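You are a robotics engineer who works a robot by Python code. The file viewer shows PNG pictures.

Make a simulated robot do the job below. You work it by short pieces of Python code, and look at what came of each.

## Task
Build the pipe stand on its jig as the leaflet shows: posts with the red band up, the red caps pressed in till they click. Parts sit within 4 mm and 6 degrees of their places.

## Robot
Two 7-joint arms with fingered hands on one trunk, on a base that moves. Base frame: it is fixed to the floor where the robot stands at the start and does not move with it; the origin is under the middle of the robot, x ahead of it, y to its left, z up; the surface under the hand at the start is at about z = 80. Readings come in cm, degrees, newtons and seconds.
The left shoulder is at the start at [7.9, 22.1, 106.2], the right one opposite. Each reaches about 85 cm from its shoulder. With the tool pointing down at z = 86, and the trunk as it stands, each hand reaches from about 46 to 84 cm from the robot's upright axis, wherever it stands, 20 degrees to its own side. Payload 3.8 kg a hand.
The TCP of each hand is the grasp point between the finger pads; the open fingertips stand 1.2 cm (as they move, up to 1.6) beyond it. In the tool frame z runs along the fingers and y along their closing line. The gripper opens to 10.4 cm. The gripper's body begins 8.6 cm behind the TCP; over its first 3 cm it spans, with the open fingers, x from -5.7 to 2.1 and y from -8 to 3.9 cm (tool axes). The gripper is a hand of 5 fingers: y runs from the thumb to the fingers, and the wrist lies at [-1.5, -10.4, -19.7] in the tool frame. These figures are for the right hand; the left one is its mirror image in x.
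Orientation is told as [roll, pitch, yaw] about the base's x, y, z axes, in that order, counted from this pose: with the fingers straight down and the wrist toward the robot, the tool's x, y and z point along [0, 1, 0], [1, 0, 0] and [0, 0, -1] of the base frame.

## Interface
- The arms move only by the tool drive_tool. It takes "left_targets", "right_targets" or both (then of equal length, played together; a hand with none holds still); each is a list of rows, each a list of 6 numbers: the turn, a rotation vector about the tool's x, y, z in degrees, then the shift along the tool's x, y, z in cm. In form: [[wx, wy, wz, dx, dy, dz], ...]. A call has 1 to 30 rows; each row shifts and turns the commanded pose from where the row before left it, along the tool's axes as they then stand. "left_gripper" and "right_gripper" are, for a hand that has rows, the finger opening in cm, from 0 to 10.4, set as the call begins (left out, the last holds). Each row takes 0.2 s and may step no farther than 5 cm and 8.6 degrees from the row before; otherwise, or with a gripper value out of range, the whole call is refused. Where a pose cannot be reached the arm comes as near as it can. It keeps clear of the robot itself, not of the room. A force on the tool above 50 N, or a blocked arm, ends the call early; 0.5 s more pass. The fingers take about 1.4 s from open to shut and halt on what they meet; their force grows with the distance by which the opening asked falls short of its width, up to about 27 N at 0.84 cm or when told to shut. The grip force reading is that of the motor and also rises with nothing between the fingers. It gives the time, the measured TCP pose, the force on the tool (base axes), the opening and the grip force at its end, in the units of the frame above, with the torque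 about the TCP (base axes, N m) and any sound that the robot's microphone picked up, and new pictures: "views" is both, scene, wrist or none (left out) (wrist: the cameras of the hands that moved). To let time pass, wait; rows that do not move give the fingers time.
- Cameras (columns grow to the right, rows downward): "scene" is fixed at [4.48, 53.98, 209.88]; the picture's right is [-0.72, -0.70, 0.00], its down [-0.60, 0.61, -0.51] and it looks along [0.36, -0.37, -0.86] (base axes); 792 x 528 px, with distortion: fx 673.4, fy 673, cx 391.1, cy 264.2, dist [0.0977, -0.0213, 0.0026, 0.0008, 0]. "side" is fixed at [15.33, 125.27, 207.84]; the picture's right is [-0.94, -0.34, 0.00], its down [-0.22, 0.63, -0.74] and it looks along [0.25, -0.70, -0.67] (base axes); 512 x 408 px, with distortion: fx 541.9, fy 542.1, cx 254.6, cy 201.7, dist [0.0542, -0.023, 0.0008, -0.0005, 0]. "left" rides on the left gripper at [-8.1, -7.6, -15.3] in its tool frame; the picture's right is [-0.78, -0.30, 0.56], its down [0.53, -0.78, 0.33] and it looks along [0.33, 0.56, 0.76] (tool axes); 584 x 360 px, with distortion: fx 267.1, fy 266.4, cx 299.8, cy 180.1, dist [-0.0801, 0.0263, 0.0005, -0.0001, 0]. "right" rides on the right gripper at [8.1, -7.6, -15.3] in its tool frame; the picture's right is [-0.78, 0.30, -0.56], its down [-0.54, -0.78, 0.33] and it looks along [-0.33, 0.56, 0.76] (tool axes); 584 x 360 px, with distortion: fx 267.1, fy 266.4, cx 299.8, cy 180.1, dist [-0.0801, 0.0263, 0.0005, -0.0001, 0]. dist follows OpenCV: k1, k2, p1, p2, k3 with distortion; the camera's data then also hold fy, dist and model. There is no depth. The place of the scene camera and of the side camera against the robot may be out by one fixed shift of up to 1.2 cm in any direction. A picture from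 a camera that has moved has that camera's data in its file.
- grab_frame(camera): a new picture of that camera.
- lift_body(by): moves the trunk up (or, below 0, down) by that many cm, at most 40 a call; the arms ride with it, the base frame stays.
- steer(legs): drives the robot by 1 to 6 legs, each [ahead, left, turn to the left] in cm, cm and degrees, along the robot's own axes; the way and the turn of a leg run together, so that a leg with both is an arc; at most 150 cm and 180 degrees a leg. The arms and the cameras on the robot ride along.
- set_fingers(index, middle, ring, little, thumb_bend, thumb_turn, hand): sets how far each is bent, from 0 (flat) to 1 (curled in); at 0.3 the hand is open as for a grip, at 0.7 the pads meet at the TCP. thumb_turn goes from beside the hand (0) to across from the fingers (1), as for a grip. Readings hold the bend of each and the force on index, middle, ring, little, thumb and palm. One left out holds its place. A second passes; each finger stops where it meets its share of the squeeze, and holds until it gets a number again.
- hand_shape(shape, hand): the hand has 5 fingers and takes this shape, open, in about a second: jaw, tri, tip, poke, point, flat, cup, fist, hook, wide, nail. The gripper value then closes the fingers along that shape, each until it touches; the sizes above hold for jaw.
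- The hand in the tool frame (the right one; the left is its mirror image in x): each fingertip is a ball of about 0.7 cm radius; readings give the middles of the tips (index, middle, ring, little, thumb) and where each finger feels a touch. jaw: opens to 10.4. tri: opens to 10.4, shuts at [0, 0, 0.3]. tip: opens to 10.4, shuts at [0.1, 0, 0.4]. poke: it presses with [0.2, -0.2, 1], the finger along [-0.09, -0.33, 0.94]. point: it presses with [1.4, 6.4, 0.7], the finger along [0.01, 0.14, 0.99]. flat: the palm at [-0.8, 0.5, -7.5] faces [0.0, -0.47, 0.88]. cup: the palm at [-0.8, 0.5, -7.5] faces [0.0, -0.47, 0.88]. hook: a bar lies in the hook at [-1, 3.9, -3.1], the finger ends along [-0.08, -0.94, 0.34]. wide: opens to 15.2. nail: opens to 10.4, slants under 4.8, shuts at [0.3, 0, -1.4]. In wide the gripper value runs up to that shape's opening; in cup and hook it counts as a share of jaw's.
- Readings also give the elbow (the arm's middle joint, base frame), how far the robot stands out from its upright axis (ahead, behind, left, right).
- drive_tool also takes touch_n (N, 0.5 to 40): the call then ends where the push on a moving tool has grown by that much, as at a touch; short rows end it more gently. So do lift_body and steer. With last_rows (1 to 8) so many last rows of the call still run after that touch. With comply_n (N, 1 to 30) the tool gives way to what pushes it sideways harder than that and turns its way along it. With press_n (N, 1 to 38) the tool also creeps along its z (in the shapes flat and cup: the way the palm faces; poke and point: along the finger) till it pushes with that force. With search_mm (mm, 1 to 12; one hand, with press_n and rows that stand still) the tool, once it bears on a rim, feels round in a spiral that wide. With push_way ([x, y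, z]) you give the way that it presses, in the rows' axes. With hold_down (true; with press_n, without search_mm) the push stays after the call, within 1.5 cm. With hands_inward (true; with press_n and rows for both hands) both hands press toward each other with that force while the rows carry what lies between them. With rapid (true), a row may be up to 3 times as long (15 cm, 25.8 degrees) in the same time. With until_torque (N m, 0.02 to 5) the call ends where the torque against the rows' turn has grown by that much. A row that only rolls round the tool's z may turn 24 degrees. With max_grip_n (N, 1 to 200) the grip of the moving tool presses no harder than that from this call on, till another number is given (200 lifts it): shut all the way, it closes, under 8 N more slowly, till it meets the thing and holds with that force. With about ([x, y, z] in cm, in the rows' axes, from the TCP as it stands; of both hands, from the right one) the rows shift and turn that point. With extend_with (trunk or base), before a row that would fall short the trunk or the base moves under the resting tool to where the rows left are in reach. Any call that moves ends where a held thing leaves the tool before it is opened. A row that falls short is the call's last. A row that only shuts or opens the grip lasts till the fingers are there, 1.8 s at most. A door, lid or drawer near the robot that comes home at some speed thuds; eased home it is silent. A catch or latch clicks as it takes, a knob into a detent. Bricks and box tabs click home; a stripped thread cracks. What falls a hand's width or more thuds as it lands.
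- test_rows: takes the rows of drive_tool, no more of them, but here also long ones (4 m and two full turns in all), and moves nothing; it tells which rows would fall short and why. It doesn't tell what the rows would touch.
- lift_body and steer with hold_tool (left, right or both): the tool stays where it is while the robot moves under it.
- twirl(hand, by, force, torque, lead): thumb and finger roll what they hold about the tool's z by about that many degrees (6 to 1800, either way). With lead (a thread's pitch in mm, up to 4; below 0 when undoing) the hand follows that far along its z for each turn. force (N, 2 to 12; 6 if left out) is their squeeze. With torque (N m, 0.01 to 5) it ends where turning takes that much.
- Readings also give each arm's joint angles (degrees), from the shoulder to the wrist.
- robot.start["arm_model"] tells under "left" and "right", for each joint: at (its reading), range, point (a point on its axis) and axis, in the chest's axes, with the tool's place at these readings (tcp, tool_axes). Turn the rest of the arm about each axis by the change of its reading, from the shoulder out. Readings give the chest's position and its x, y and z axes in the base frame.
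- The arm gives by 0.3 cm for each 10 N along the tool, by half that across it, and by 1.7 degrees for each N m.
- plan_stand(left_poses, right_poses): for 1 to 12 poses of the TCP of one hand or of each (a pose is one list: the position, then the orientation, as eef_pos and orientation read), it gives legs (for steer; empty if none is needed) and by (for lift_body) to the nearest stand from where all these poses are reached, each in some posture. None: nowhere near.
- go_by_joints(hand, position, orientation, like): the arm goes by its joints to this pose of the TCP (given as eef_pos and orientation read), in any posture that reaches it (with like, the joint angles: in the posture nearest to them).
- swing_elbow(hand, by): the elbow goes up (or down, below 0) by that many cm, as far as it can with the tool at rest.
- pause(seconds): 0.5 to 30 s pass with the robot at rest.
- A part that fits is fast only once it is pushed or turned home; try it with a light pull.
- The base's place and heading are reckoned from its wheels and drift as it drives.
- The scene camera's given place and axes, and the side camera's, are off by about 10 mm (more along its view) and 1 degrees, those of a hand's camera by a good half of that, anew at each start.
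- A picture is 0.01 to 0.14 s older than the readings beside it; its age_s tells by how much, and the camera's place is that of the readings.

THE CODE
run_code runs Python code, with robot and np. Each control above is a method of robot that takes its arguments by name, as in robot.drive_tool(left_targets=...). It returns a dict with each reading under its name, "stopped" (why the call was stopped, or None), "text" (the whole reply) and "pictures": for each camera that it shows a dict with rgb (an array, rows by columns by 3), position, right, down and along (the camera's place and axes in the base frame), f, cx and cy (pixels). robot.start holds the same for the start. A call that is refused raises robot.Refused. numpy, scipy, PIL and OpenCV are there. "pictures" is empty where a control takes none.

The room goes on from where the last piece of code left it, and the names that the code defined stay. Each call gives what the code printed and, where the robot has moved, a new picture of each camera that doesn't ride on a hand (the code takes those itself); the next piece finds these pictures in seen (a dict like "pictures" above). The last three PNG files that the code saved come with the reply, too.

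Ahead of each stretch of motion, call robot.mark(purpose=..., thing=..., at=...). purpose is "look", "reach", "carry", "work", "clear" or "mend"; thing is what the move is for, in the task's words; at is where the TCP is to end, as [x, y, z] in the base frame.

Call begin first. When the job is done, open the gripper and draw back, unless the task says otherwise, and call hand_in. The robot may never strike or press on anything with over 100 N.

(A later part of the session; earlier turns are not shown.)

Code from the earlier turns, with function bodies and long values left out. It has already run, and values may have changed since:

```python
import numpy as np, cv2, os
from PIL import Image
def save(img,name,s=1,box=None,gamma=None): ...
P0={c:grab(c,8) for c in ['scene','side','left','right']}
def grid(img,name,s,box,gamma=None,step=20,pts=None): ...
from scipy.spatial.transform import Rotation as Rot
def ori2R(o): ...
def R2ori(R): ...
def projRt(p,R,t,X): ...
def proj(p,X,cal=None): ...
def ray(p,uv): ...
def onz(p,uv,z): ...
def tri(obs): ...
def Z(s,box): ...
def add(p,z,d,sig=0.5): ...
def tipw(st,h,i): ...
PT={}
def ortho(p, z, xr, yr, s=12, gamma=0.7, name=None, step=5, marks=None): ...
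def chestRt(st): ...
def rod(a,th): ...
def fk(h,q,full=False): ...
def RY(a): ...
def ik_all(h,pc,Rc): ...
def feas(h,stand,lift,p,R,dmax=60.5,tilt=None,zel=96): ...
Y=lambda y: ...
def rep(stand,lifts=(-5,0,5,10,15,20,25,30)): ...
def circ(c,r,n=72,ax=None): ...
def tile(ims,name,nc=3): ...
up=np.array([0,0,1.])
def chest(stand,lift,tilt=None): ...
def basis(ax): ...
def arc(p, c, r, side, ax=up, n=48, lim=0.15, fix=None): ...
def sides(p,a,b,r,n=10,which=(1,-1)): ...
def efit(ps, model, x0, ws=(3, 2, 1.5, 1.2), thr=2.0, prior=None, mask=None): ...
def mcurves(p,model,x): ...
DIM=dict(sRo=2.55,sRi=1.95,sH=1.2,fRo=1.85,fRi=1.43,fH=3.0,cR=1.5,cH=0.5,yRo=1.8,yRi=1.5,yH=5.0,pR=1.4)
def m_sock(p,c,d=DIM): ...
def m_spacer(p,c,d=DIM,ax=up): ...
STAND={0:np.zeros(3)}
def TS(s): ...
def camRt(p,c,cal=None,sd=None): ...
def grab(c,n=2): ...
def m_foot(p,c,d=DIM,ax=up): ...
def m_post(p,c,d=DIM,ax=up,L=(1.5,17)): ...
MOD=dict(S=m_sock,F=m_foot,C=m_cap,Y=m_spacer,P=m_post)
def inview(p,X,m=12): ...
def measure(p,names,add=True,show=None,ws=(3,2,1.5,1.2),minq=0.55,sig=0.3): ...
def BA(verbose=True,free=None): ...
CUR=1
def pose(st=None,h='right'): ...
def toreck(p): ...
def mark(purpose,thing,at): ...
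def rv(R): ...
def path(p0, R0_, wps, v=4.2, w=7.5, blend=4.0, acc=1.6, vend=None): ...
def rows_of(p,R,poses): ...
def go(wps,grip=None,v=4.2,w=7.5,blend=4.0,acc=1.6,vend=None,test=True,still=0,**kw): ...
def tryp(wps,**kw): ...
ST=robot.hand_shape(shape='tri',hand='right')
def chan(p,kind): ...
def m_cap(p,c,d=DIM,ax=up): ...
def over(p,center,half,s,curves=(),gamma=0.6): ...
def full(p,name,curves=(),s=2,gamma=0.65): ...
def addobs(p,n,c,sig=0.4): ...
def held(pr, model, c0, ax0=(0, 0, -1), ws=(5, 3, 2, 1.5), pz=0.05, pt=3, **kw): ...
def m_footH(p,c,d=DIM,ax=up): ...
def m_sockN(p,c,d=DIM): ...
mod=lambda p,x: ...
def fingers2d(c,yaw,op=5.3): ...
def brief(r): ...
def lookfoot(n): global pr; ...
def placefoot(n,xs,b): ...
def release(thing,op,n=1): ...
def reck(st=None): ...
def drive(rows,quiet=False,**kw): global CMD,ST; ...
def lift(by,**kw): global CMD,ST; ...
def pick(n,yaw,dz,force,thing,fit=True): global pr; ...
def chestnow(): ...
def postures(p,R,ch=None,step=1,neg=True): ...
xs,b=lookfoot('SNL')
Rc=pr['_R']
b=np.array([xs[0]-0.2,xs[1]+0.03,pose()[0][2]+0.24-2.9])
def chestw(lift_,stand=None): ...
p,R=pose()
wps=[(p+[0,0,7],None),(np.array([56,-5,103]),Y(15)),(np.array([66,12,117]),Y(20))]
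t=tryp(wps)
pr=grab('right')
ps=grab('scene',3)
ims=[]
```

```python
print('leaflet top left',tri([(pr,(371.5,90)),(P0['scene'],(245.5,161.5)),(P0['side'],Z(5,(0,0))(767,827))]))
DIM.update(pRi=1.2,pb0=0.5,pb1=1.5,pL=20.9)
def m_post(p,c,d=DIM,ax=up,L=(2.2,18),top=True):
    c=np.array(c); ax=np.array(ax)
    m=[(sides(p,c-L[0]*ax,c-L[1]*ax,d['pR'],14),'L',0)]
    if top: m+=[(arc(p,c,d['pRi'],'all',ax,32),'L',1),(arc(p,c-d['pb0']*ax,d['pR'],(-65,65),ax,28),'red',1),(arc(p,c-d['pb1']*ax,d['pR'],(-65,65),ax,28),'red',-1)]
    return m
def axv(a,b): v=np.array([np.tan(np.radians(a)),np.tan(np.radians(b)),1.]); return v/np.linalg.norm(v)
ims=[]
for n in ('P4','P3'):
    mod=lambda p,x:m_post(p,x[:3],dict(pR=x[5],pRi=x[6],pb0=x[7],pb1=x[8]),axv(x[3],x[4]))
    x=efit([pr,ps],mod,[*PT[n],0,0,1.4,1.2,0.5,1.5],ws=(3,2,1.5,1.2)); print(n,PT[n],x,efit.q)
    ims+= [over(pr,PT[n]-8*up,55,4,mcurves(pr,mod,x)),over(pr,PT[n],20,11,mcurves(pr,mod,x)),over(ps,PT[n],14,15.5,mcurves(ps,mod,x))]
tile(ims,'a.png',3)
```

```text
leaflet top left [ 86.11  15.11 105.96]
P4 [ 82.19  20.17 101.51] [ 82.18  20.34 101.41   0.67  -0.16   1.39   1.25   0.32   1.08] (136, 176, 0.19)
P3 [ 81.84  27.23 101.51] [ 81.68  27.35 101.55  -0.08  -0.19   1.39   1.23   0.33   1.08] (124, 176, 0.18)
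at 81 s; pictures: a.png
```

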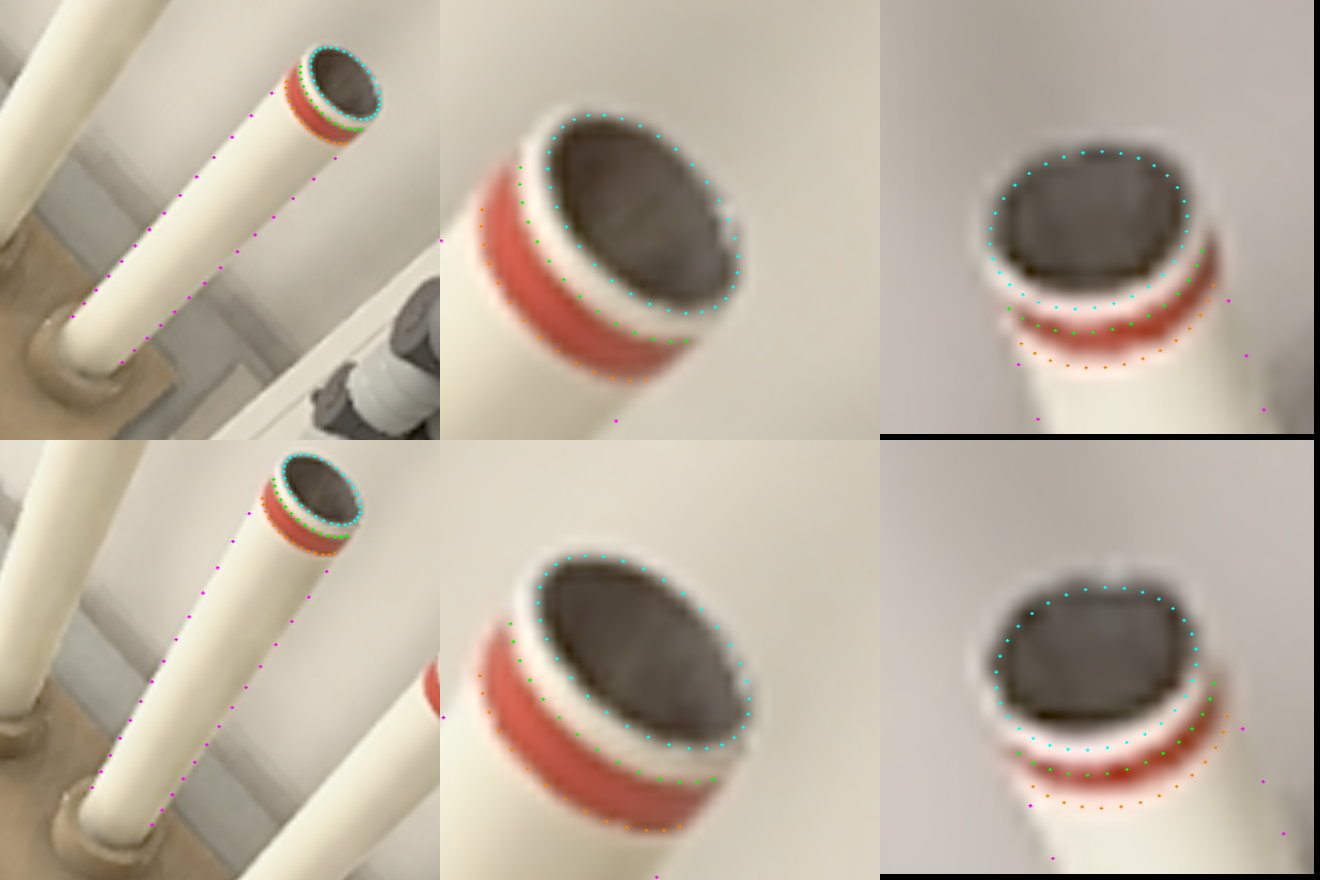

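```python
DIM.update(pRi=1.23,pb0=0.32,pb1=1.08)
MOD['P']=lambda p,c:m_post(p,c,L=(2.2,8))
addobs(pr,'P4',[82.18,20.34,101.41],0.5); addobs(pr,'P3',[81.68,27.35,101.55],0.5)
BA(['P4','P3','SFR','SNR','SFL','SNL'])
P=PT['P4']; mark('reach','post',P-[0,0,2])
go([(np.array([75,19.5,105.5]),Y(33)),(P+[0,0,3.2],Y(35))],v=3.5)
pr=grab('right'); s=measure(pr,['P4','P3'],minq=0.3,sig=0.6,add=False)
full(pr,'a.png',[circ(PT[n],1.4) for n in ('P1','P2','P3','P4')])
```

```text
scene [-0.02 -0.73 -0.93 -0.42  0.12 -0.53] [0.15 0.13 0.12 0.35 0.38 0.21]
side [-0.35  0.17 -0.34  0.3   0.43  0.71] [0.14 0.18 0.17 0.56 0.44 0.39]
left [-0.08  0.42 -0.19 -0.69 -0.38 -0.27] [0.18 0.15 0.12 0.14 0.14 0.15]
right [ 0.13  0.15 -0.08  0.17  0.47 -0.46] [0.09 0.1  0.1  0.09 0.07 0.12]
stand 1 [ 0.44 -0.14  2.15] [0.05 0.13 0.12]
P3 [ 81.61  27.36 101.6 ] [0.16 0.11 0.18] sc0.3 le0.4 si0.2 ri0.3
P4 [ 81.96  20.33 101.6 ] [0.15 0.11 0.18] sc0.2 si0.6 ri0.3
SFL [ 63.07 -19.81  83.05] [0.06 0.07 0.16] sc0.2 si0.2 ri0.3 ri0.1 sc0.1 sc0.1 ri0.7
SFR [ 65.05 -49.77  83.06] [0.1  0.08 0.16] sc0.2 si0.7 sc0.1 ri0.7
SNL [ 42.13 -21.21  83.06] [0.06 0.07 0.16] sc0.3 ri0.6 ri0.3 sc0.1 ri0.9 ri0.1
SNR [ 44.11 -51.17  83.06] [0.1  0.08 0.16] sc0.0 sc0.1 ri1.0
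t 82.6 p [ 81.91  20.22 104.61] ori [ 0.2   0.4  35.25] F [-0.3, -0.1, 0.0] T [0.02, 0.01, 0.01] w 4.62 g 0.0 ff [0.0, 0.0, 0.0, 0.0, 0.0, 0.0] el [45.28, -2.78, 116.03] q [66.3, 53.9, -24.2, 48.6, 50.8, -71.5, -4.4] |  []
   meas-cmd [-0.06 -0.11 -0.19 -0.05  0.44  0.25]
  right P4 [81.95 20.3 ] d [-0.02 -0.03] (61, 88, 0.21) 
  right P3 [81.6  27.34] d [-0.02 -0.03] (72, 88, 0.21)
at 83 s; pictures: scene, side, a.png
```

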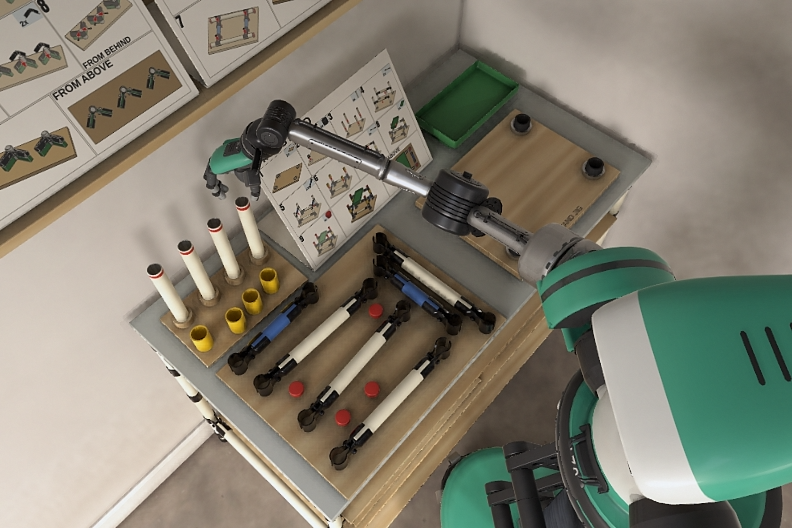

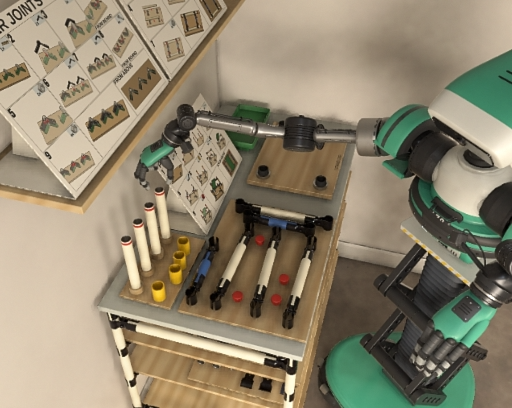

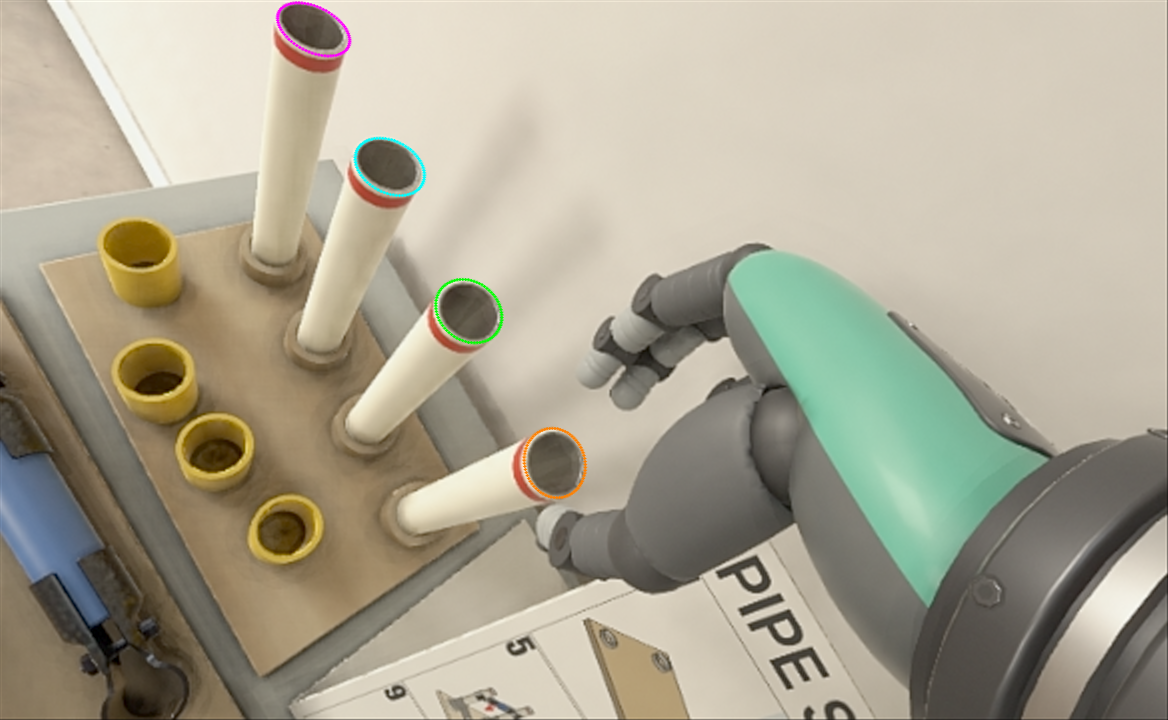

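```python
prP=pr
measure(pr,['P4','P3','P2','P1'],minq=0.5,sig=0.6)
ch=pick('P4',35,-1.1,22,'post')
print(ch)
def heldpost(pr,c0,tilt0=(0,0),L=(2.2,18.5),ws=(5,3,2,1.5),bottom=False):
    p,R=pose(); z=c0[2]
    def cw(x): return p+R@np.array([x[0],x[1],z]),R@(-axv(x[2],x[3]))
    def mod(q,x):
        c,ax=cw(x); m=[(sides(q,c-L[0]*ax,c-L[1]*ax,DIM['pR'],30),'L',0),(arc(q,c,DIM['pRi'],(-100,100),ax,40),'L',1),(arc(q,c-DIM['pb0']*ax,1.4,(-65,65),ax,28),'red',1),(arc(q,c-DIM['pb1']*ax,1.4,(-65,65),ax,28),'red',-1)]
        if bottom: m.append((arc(q,c-DIM['pL']*ax,1.4,(-75,75),ax,40),'L',-1))
        return m
    x=efit(pr,mod,[c0[0],c0[1],*tilt0],ws=ws); return x,cw(x),mcurves(pr,mod,x)
xh,(c,ax),cv=heldpost(pr,ch); print(xh,efit.q,c,ax)
Image.fromarray(over(pr,c-5*up,(100,70),5,cv)).save('a.png')
```

```text
right P4 [81.95 20.3 ] d [-0.02 -0.03] (61, 88, 0.21) 
  right P3 [81.6  27.34] d [-0.02 -0.03] (72, 88, 0.21) 
  right P2 [81.26 34.38] d [-0.07  0.11] (78, 88, 0.2) 
  right P1 [80.92 41.43] d [-0.04  0.13] (68, 88, 0.1) 
  right P4 [81.95 20.3 ] d [-0.02 -0.03] (61, 88, 0.21) 
t 83.8 p [ 82.    20.3  100.42] ori [-0.3  -0.4  34.95] F [0.3, -0.7, -0.4] T [0.0, -0.04, 0.01] w 4.62 g 0.0 ff [0.1, 0.1, 0.0, 0.0, 0.0, 0.0] el [44.76, -3.21, 114.36] q [60.2, 53.9, -23.2, 49.6, 51.6, -66.2, -3.7] |  []
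   meas-cmd [-0.03 -0.12 -0.27 -0.09 -0.05  0.2 ]
t 85.3 p [ 82.    20.29 100.43] ori [-0.3  -0.4  34.95] F [0.0, 0.4, 0.1] T [0.01, -0.01, 0.01] w 2.16 g 21.8 ff [4.6, 4.6, 0.0, 0.1, 9.4, 0.0] el [44.76, -3.21, 114.36] q [60.2, 53.9, -23.2, 49.6, 51.6, -66.2, -3.7] |  []
   meas-cmd [-0.03 -0.13 -0.26 -0.09 -0.05  0.2 ]
[[0.75, 1.79, 0.38], [-0.87, 1.8, 0.44], [-2.5, -0.69, -5.72], [-3.63, -0.88, -6.35], [0.04, -1.71, 0.3]]
[ 0.04 -0.03 -1.17]
[ 0.08  0.31  0.7  -1.68] (88, 108, 0.1) [ 82.2   20.53 101.6 ] [0.02 0.01 1.  ]
at 85 s; pictures: scene, side, a.png
```

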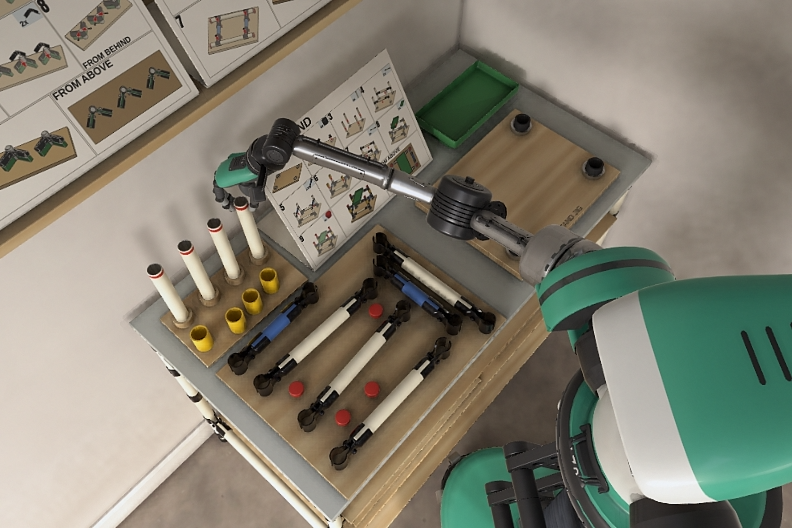

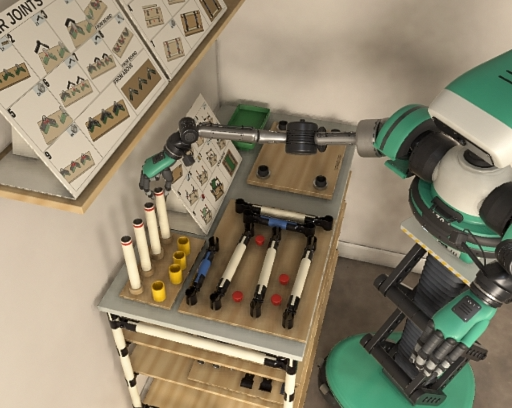

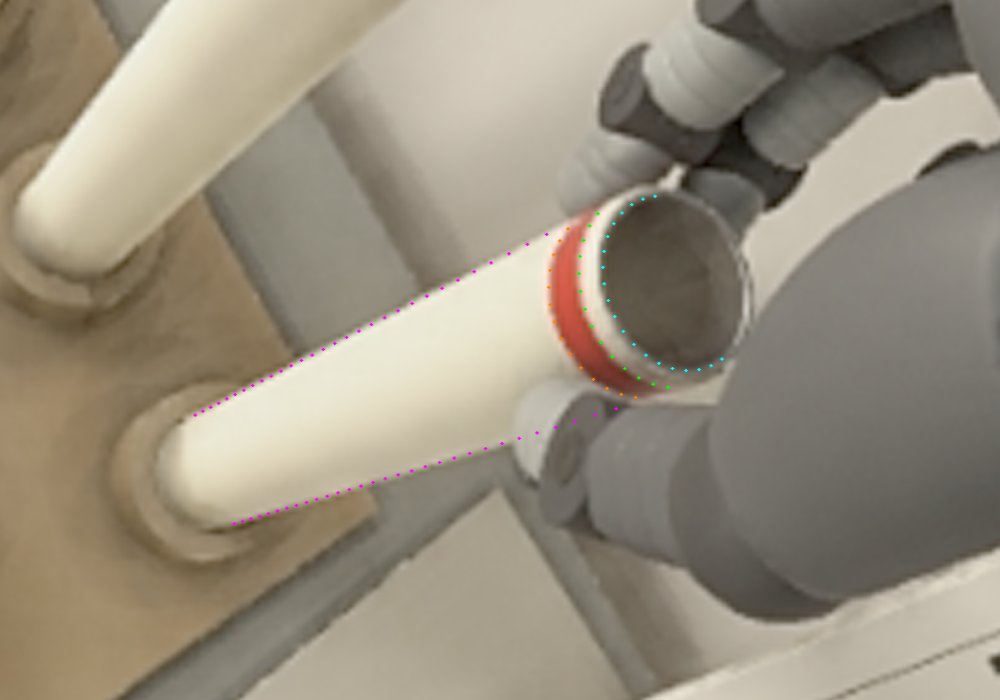

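```python
ch=np.array([xh[0],xh[1],ch[2]]); p,R=pose()
ZF=84.75
S=PT['SFR']; hov=np.r_[S[:2],ZF+2.2+DIM['pL']+ch[2]]
wps=[(p+[-0.3,0,9.5],None),(np.array([68,16,111]),Y(20)),(np.array([63,-18,111]),Y(-15)),(hov+[-1,1,3],Y(-40)),(hov,None)]
t=tryp(wps,v=4.2,blend=3)
if 'every row' in t:
    mark('carry','post',hov-[0,0,4.8])
    go(wps,v=4.2,blend=3)
    pr=grab('right',3); p,R=pose()
    xh,(c,ax),cv=heldpost(pr,ch,xh[2:],ws=(10,6,3,2,1.5),bottom=True); print(xh,efit.q,c,ax,'bottom',c-DIM['pL']*ax)
    tile([over(pr,c-10*up,(100,70),4,cv),over(pr,np.r_[S[:2],ZF],(35,28),10,cv+[circ(np.r_[S[:2],ZF],1.88)])],'a.png')
```

```text
24 every row is in reach
t 90.8 p [ 65.11 -49.74 106.66] ori [ -0.3    0.1  -39.85] F [0.1, 0.7, -1.3] T [0.02, -0.01, 0.03] w 1.93 g 22.5 ff [12.2, 11.2, 0.0, 0.0, 20.3, 0.1] el [25.83, -29.33, 127.01] q [77.6, 129.1, -88.2, 53.3, 92.0, -52.5, 21.0] |  []
   meas-cmd [ 0.27 -0.17 -0.19 -0.24  0.22  0.36]
[ 0.05  0.13  0.58 -1.75] (101, 128, 0.11) [ 65.25 -49.79 107.83] [ 0.02 -0.02  1.  ] bottom [ 64.79 -49.28  86.94]
at 91 s; pictures: scene, side, a.png
```

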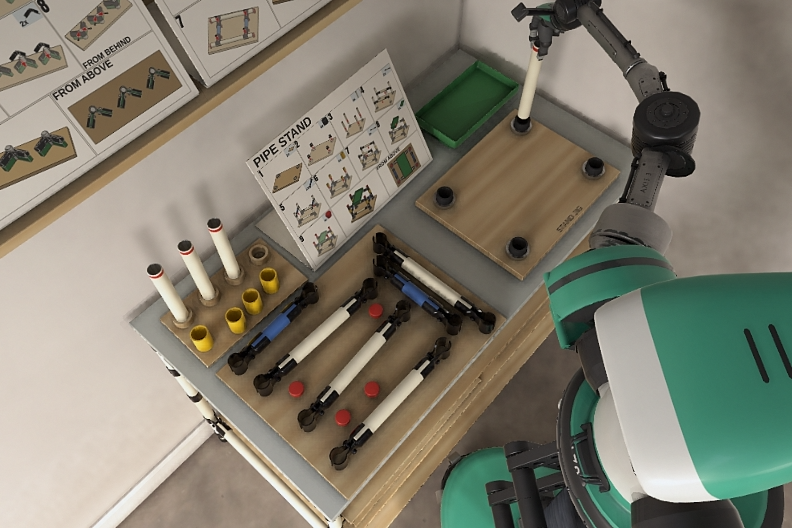

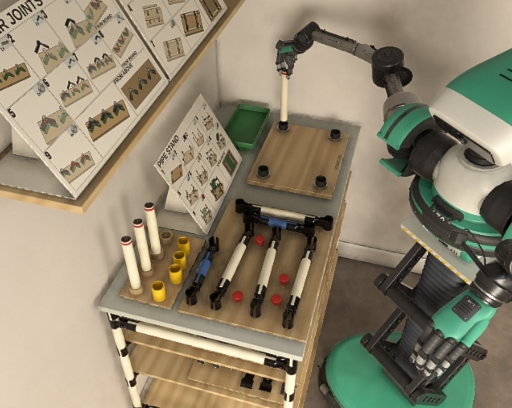

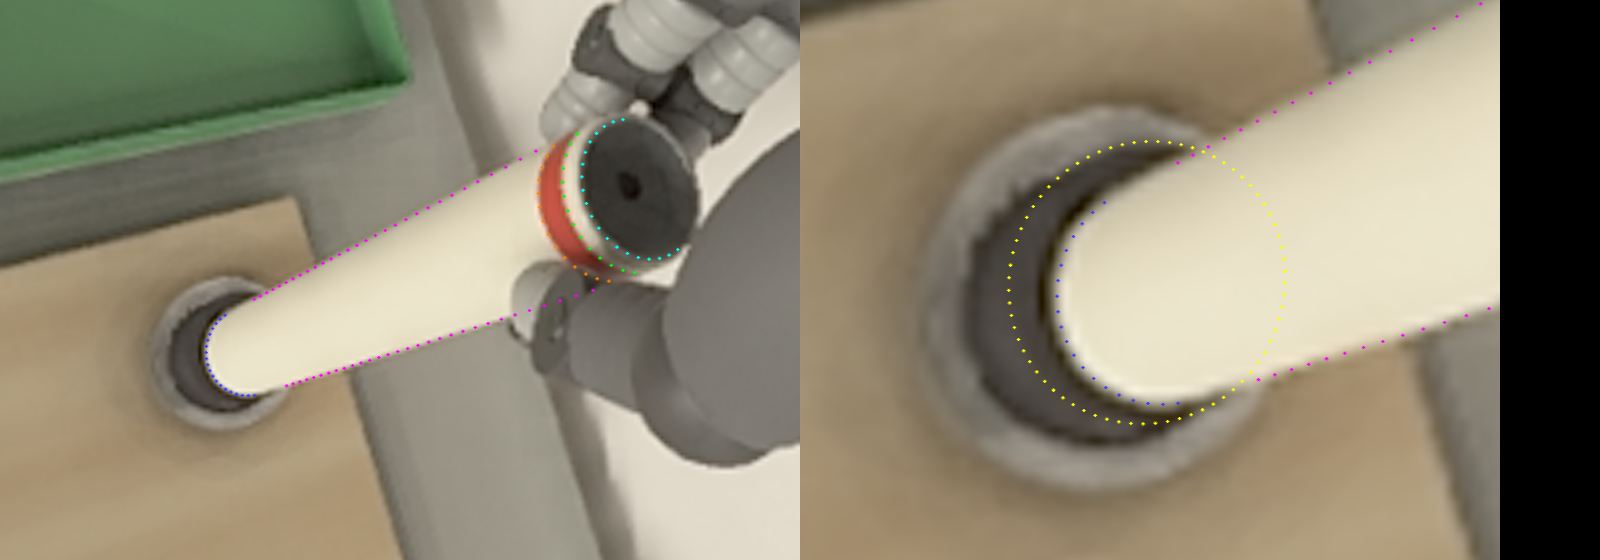

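```python
def m_footN(p,c,d=DIM):
    c=np.array(c)
    return [(arc(p,c,d['fRi'],(-70,70),n=48),'sq',1),(arc(p,c,d['fRo'],(75,105),n=12),'L',1),(arc(p,c,d['fRo'],(-105,-75),n=12),'L',1)]
def m_sockO(p,c,d=DIM):
    c=np.array(c)
    return [(arc(p,c,d['sRo'],(-115,115),n=72),'L',-1),(arc(p,c,d['sRi'],(-100,100),n=72),'L',1)]
def lookpost(n,show=True):
    global pr,xh
    pr=grab('right',3); p,R=pose(); S=PT[n]
    xh,(c,ax),cv=heldpost(pr,ch,xh[2:],ws=(6,3,2,1.5),bottom=True); b=c-DIM['pL']*ax; print('post',xh,efit.q,'tilt',np.degrees(ax[:2]),'bottom',b)
    ms=lambda q,x:m_sockO(q,[x[0],x[1],S[2]]); xs=efit(pr,ms,S[:2],ws=(3,2,1.5)); print('socket',xs,xs-S[:2],efit.q)
    mf=lambda q,x:m_footN(q,[x[0],x[1],ZF]); xf=efit(pr,mf,xs,ws=(2.5,2,1.5),thr=1.5); print('foot',xf,xf-xs,efit.q)
    if show: tile([over(pr,np.r_[S[:2],ZF],(30,26),11,[cv[0],cv[-1]]+mcurves(pr,ms,xs)+mcurves(pr,mf,xf)),over(pr,np.r_[S[:2],ZF],(30,26),11,gamma=0.45)],'a.png')
    return b,ax,xs,xf
b,ax,xs,xf=lookpost('SFR')
```

```text
post [ 0.04  0.13  0.59 -1.74] (102, 128, 0.11) tilt [ 1.23 -1.4 ] bottom [ 64.8  -49.28  86.94]
socket [ 65.01 -49.69] [-0.04  0.08] (55, 72, 0.2)
foot [ 64.89 -49.47] [-0.12  0.22] (19, 36, 0.45)
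at 91 s; pictures: a.png
```

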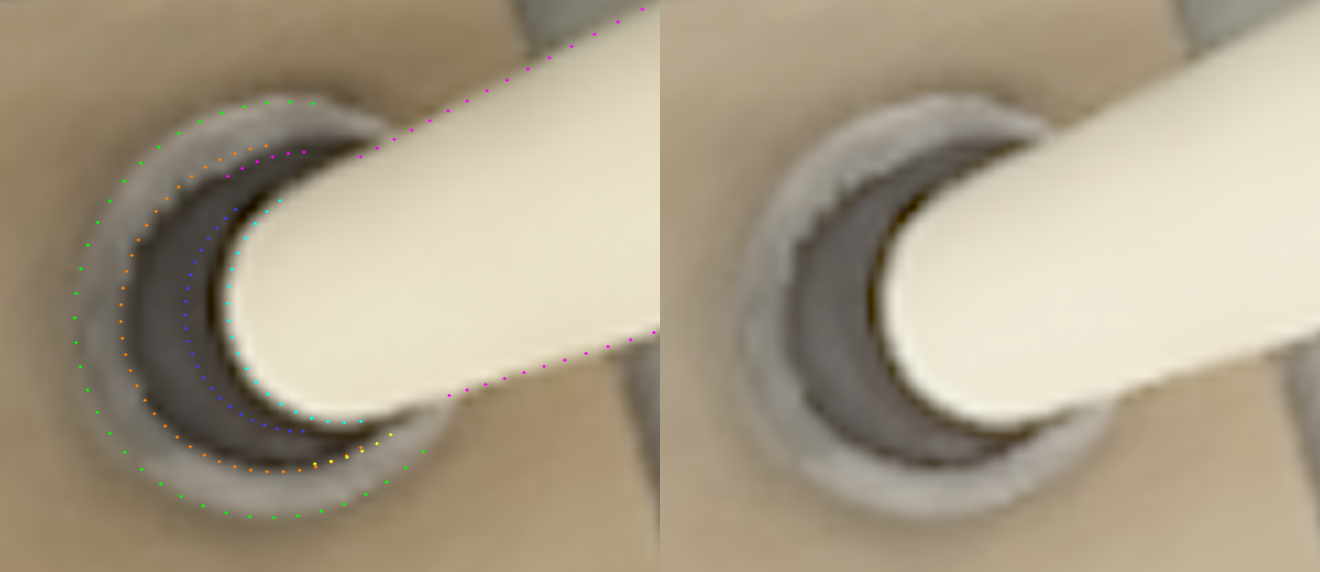

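```python
def align(b,ax,target,**kw):
    # turn the held part's axis upright and put its point b on target
    p,R=pose(); k=np.cross(ax,up); Rd=Rot.from_rotvec(k).as_matrix()
    R2=Rd@R; p2=np.array(target)-R2@(R.T@(b-p)); return p2,R2
p2,R2=align(b,ax,np.r_[xs,ZF+0.7])
go([(p2,R2)],v=0.7,acc=0.5,w=1)
b,ax,xs,xf=lookpost('SFR'); print('shift',xs-b[:2])
ps=grab('scene',3); pd=grab('side',3)
cvs=[sides(ps,b+0.5*ax,b+15*ax,1.4)[0],circ(b,1.4,24)]
tile([over(ps,b+4*up,(30,36),8,cvs),over(pd,b+4*up,(24,29),10,[sides(pd,b+0.5*ax,b+15*ax,1.4)[0],circ(b,1.4,24)])],'b.png')
```

```text
t 92.0 p [ 64.75 -49.59 105.16] ori [ -0.5   -1.6  -40.05] F [0.0, 0.1, -2.1] T [0.0, 0.0, 0.0] w 1.93 g 22.4 ff [12.3, 11.2, 0.0, 0.1, 20.2, 0.0] el [24.67, -29.87, 126.97] q [78.5, 131.4, -91.4, 58.2, 89.7, -48.5, 25.0] |  []
   meas-cmd [ 0.11 -0.08 -0.21 -0.08  0.26  0.16]
post [ 0.01  0.32  0.68 -1.75] (102, 128, 0.1) tilt [-0.   -0.24] bottom [ 64.98 -49.67  85.44]
socket [ 65.11 -49.78] [ 0.06 -0.01] (62, 72, 0.18)
foot [ 65.02 -49.5 ] [-0.09  0.28] (23, 36, 0.35)
shift [ 0.13 -0.11]
at 92 s; pictures: scene, side, a.png, b.png
```

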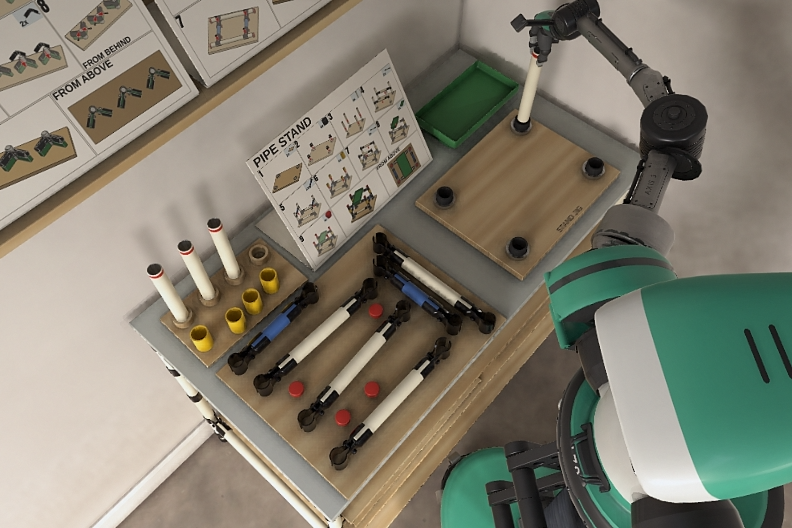

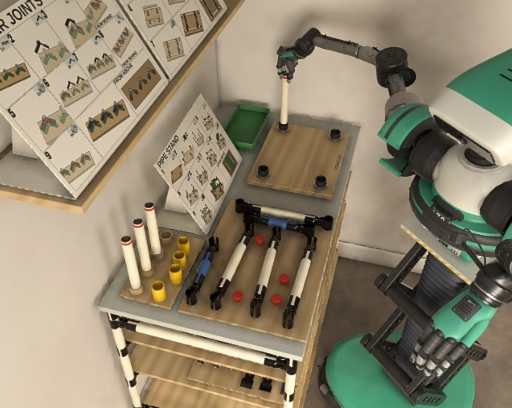

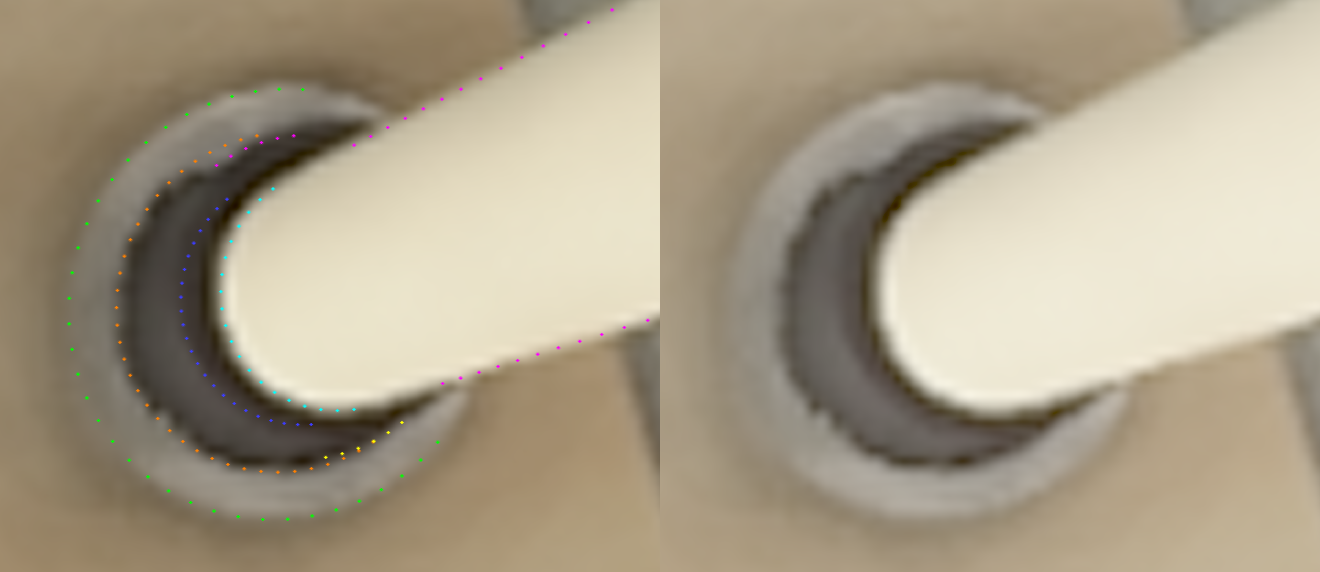

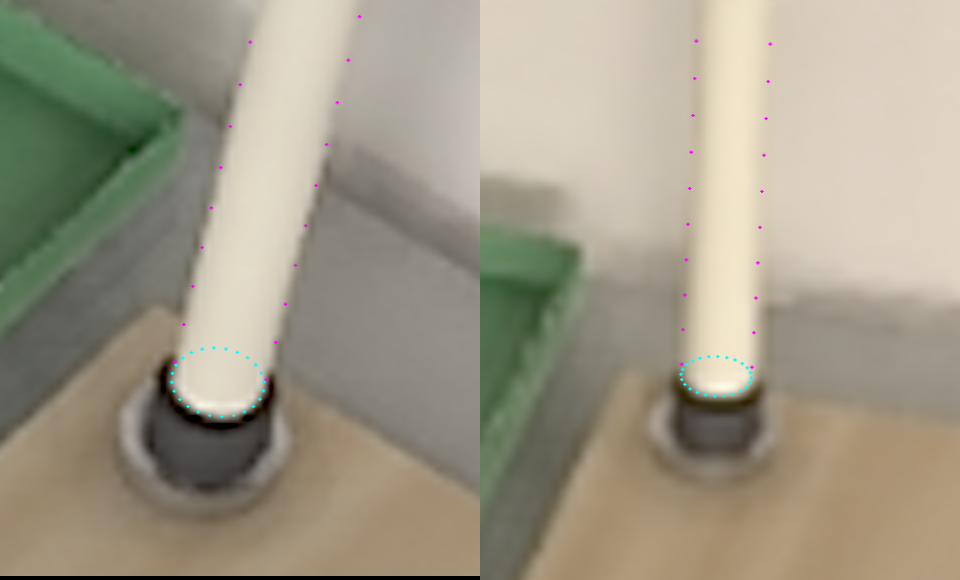

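```python
p,R=reck(); print('cam in tool',R.T@(np.array(pr['position'])-p),(R.T@pr['_R']).T.round(4).tolist())
def insert(b,xs,ztop,depth,thing,touch=4,v=0.45,lead=0.35):
    p,R=pose(); q=p+np.r_[xs-b[:2],0]; zrim=p[2]-(b[2]-ztop)
    mark('carry',thing,np.r_[q[:2],zrim-depth])
    go([(np.r_[q[:2],min(p[2],zrim+lead)],None),(np.r_[q[:2],zrim-depth],None)],v=v,acc=0.4,blend=0.15,touch_n=touch)
    print('depth',zrim-pose()[0][2],'xy err',pose()[0][:2]-q[:2]); return zrim
zrim=insert(b,xs,ZF,3.2,'post')
pr=grab('right',2); ps=grab('scene',3)
tile([over(pr,np.r_[xs,ZF],(40,32),7),over(ps,np.r_[xs,ZF],(20,16),14)],'a.png')
```

```text
cam in tool [  8.1   -7.63 -15.27] [[-0.7764, 0.2964, -0.5562], [-0.5348, -0.7768, 0.3325], [-0.3335, 0.5556, 0.7616]]
t 94.4 p [ 64.84 -49.75 102.01] ori [ -0.5   -1.6  -40.05] F [0.4, 0.1, 0.2] T [0.03, 0.01, -0.02] w 1.95 g 22.1 ff [12.0, 12.4, 0.0, 0.0, 20.8, 0.0] el [24.75, -29.7, 125.93] q [81.6, 130.3, -96.2, 57.4, 88.8, -45.4, 25.7] | stopped in row 9 (right hand): the force on the tool changed by as much as was asked; the  []
depth 2.460643789547504 xy err [-0.03 -0.06]
at 94 s; pictures: scene, side, a.png
```

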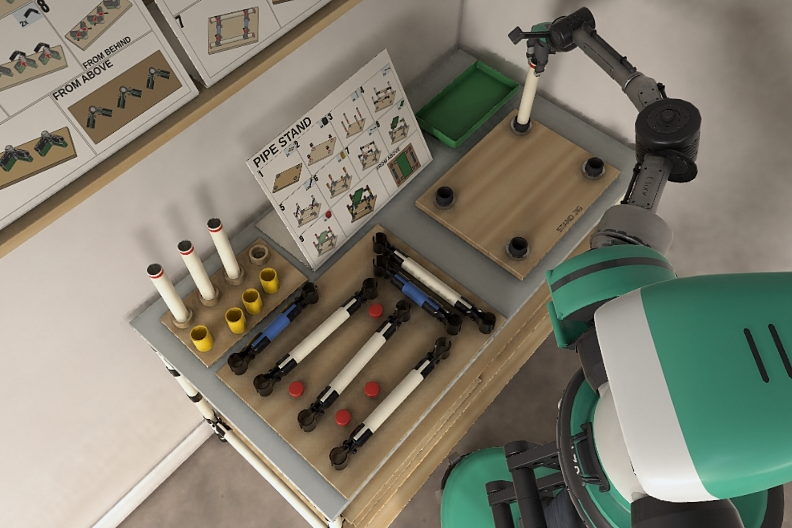

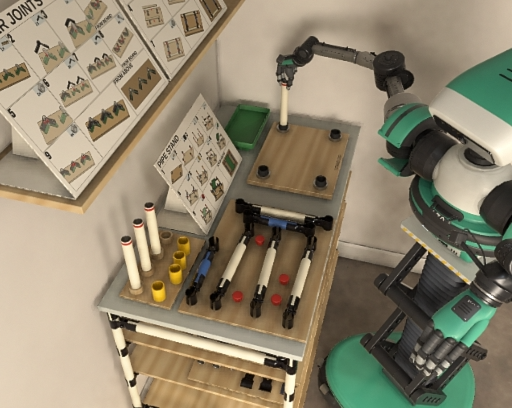

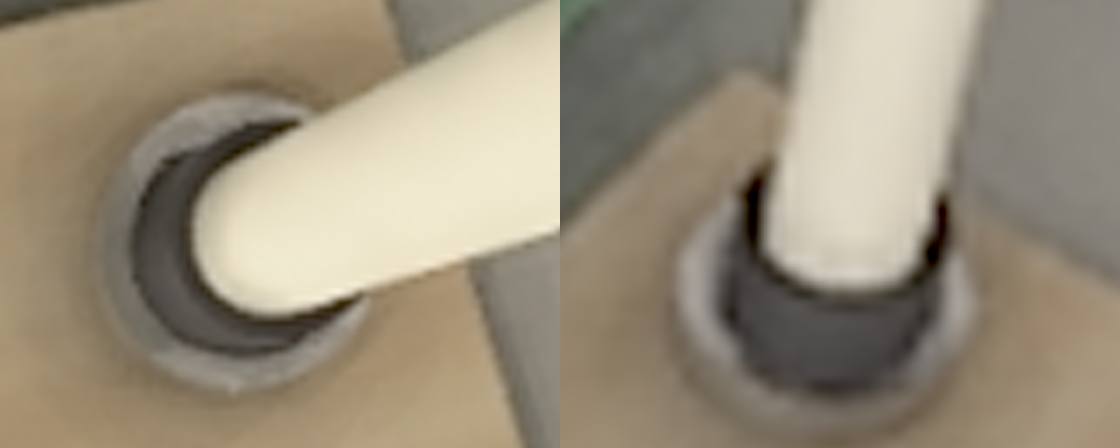

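```python
p,R=pose(); mark('work','post',p)
drive([[0]*6]*4,press_n=12)
print('sank',p[2]-pose()[0][2])
pr=grab('right',2); p,R=pose()
xh2,(c,ax),cv=heldpost(pr,ch,xh[2:],L=(2.2,17.5)); print(xh2,efit.q,c,np.degrees(ax[:2]))
print(ST['text'][-400:])
```

```text
t 95.4 p [ 64.71 -49.76 101.97] ori [ -0.3   -2.   -40.05] F [0.8, 0.2, 9.5] T [-0.04, -0.03, -0.01] w 1.96 g 22.5 ff [12.3, 13.6, 0.0, 0.1, 21.6, 0.0] el [24.61, -29.78, 125.69] q [81.8, 130.4, -96.7, 57.7, 88.5, -44.8, 26.2] |  []
sank 0.04000000000000625
[-0.05  0.24  0.31 -1.72] (83, 108, 0.1) [ 64.84 -49.92 103.15] [-0.22  0.17]
s: [81.8, 130.4, -96.7, 57.7, 88.5, -44.8, 26.2]
right_elbow: [24.61, -29.78, 125.69]
right joints allow a turn about the tool's z of: [70.0, -40.0]
trunk travel left (down, up): [-29.9, 15.7]
robot x, y, heading: [-1.84, 9.8, 50.7]
stands out: [47.8, 37.0, 55.6, 94.8]
chest position: [-2.92, 9.38, 122.74]
chest axes: [[0.6362, 0.7687, -0.0665], [-0.7704, 0.6375, -0.0013], [0.0414, 0.052, 0.9978]]
at 95 s; pictures: scene, side
```

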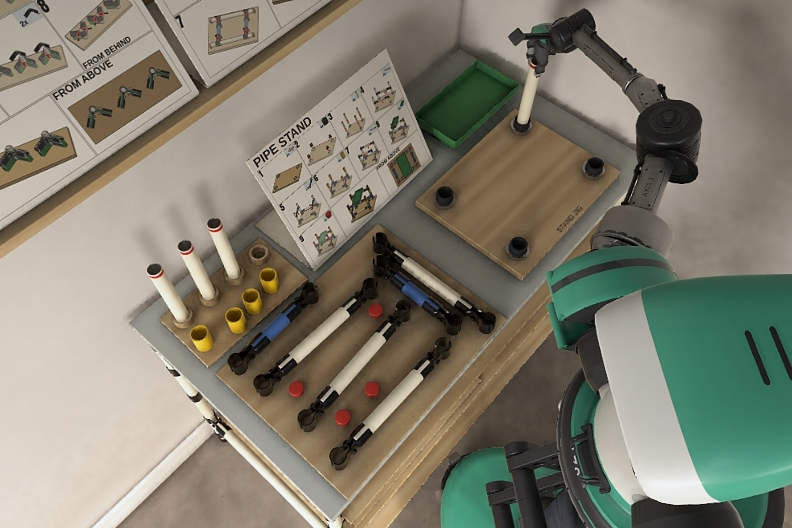

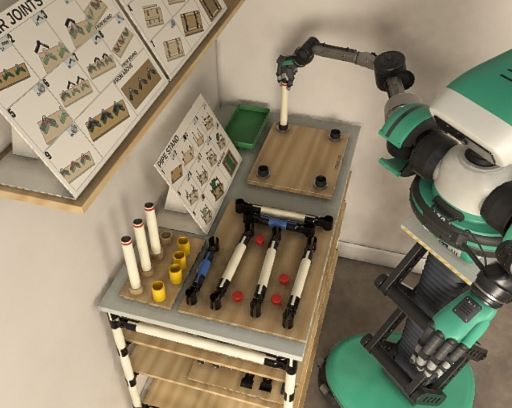

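```python
p,R=pose(); P=PT['P3']
wps=[(p+[0,0,8.5],None),(np.array([63,-18,111]),Y(-12)),(np.array([71,18,109]),Y(25)),(P+[0,0,3.5],Y(27))]
t=tryp(wps,v=4.2,blend=2.5,acc=0.9)
if 'every row' in t:
    release('post',4.6,2)
    mark('reach','post',P-[0,0,1])
    go(wps,v=4.2,blend=2.5,acc=0.9,vend=1.4)
    pr=grab('right'); s=measure(pr,['P3','P2','P1'],minq=0.4,sig=0.6)
    ps=grab('scene',3); pd=grab('side',3)
    def fitpost(n,pics,L=(2.2,17),x0=None,ws=(3,2,1.5,1.2)):
        S=PT[n]; mod=lambda p,x:m_post(p,[x[0],x[1],x[4]],DIM,axv(x[2],x[3]),L=L)
        x=efit(pics,mod,x0 if x0 is not None else [S[0],S[1],0,0,103.15],ws=ws); print('post',n,'top off',x[:2]-S[:2],'tilt',x[2:4],'z',x[4].round(2),efit.q); return x,mod
    x,mod=fitpost('SFR',[ps,pd])
    tile([over(q,PT['SFR']+10*up,(30,45),6,mcurves(q,mod,x)) for q in (ps,pd)]+[over(pr,PT['P3'],(70,90),3,[circ(PT['P3'],1.4)])],'a.png')
```

```text
26 every row is in reach
t 103.7 p [ 81.53  27.43 104.71] ori [ 0.3   0.3  27.05] F [0.9, 0.2, 0.2] T [0.02, 0.04, 0.02] w 4.58 g 0.0 ff [0.0, 0.0, 0.0, 0.0, 0.0, 0.0] el [45.44, 1.78, 119.33] q [78.8, 47.4, -46.2, 40.2, 51.1, -66.0, 11.8] |  []
   meas-cmd [ 0.15  0.05 -0.3   0.15  0.4   0.05]
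  right P3 [81.56 27.36] d [-0.06 -0.01] (60, 88, 0.21) 
  right P2 [81.22 34.36] d [-0.11  0.08] (68, 88, 0.2) 
  right P1 [80.86 41.38] d [-0.09  0.08] (73, 88, 0.19) 
post SFR top off [-0.05  0.03] tilt [ 1.27 -2.13] z 103.52 (115, 176, 0.21)
at 104 s; pictures: scene, side, a.png
```

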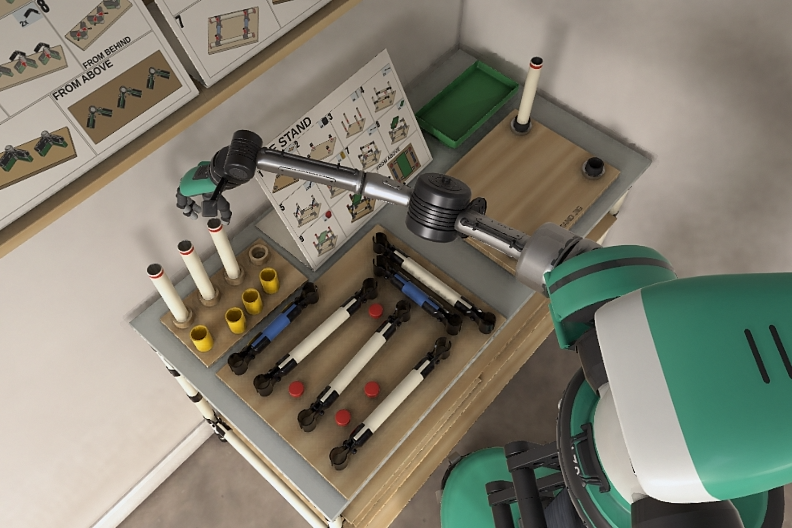

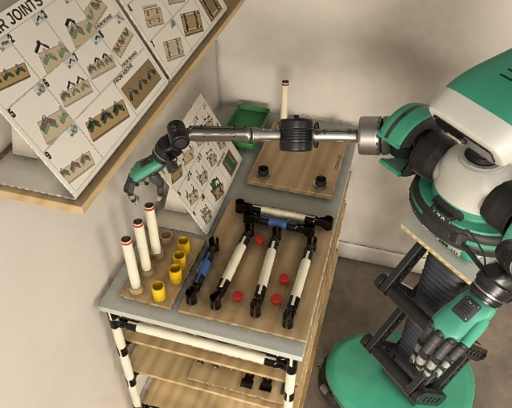

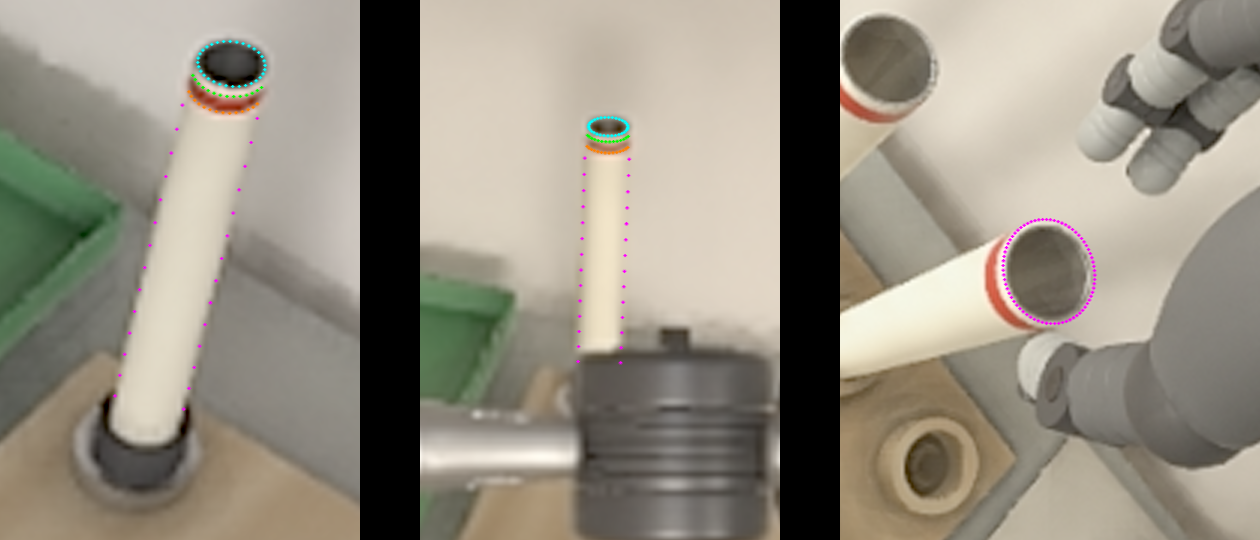

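```python
ch=pick('P3',27,-1.1,22,'post')
xh,(c,ax),cv=heldpost(pr,ch); print(xh,efit.q)
ch=np.array([xh[0],xh[1],ch[2]]); p,R=pose()
S=PT['SNR']; hov=np.r_[S[:2],ZF+2.2+DIM['pL']+ch[2]]
for y in (-50,-65,-35):
    wps=[(p+[0,0,5],None),(p+[-3.5,-1,9.5],None),(np.array([68,14,111]),Y(15)),(np.array([59,-22,111]),Y(-25)),(hov+[1,1,3],Y(y)),(hov,None)]
    t=tryp(wps,v=4.3,blend=3)
    if 'every row' in t: break
if 'every row' in t:
    mark('carry','post',hov-[0,0,4.8])
    go(wps,v=4.3,blend=3)
    pr=grab('right',3)
    xh,(c,ax),cv=heldpost(pr,ch,xh[2:],ws=(10,6,3,2,1.5),bottom=True)
    b,ax,xs,xf=lookpost('SNR')
```

```text
right P3 [81.56 27.36] d [-0.06 -0.01] (60, 88, 0.21) 
t 105.0 p [ 81.48  27.4  100.33] ori [-0.3   0.   26.75] F [-0.2, 0.4, -1.1] T [0.0, 0.0, 0.02] w 4.58 g 0.2 ff [0.0, 0.0, 0.1, 0.1, 0.0, 0.1] el [45.25, 1.27, 117.23] q [73.7, 47.5, -45.8, 40.8, 50.9, -61.4, 13.0] |  []
   meas-cmd [ 0.04  0.1  -0.47 -0.13  0.27 -0.2 ]
t 106.5 p [ 81.48  27.43 100.37] ori [-0.3  -0.1  26.75] F [0.7, -0.2, -0.2] T [-0.01, 0.03, -0.02] w 2.1 g 13.0 ff [1.4, 0.9, 0.0, 0.0, 2.2, 0.0] el [45.25, 1.27, 117.23] q [73.7, 47.5, -45.8, 40.8, 50.9, -61.4, 13.0] |  []
   meas-cmd [ 0.04  0.13 -0.43 -0.08  0.18 -0.2 ]
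[[0.87, 1.65, 0.41], [-0.88, 1.69, 0.43], [-2.6, -0.78, -5.58], [-3.68, -0.75, -6.26], [0.06, -2.16, 0.34]]
[-0.15 -0.17  0.66  0.1 ] (83, 108, 0.1)
25 every row is in reach
t 112.1 p [ 44.61 -51.46 106.28] ori [  0.2    0.2  -49.95] F [0.8, -0.3, -2.3] T [0.0, 0.01, 0.02] w 1.76 g 21.9 ff [9.7, 11.4, 0.0, 0.0, 18.9, 0.0] el [22.66, -24.04, 104.57] q [152.1, 144.5, -53.9, 91.2, 16.5, -99.9, -5.6] |  []
   meas-cmd [ 0.29 -0.03 -0.53  0.2   0.15 -0.14]
post [-0.03  0.19  1.24 -1.24] (97, 128, 0.1) tilt [-0.18 -2.03] bottom [ 44.78 -50.89  86.62]
socket [ 44.19 -51.1 ] [0.08 0.07] (55, 72, 0.21)
foot [ 44.22 -51.13] [ 0.03 -0.03] (16, 36, 0.27)
at 112 s; pictures: scene, side, a.png
```

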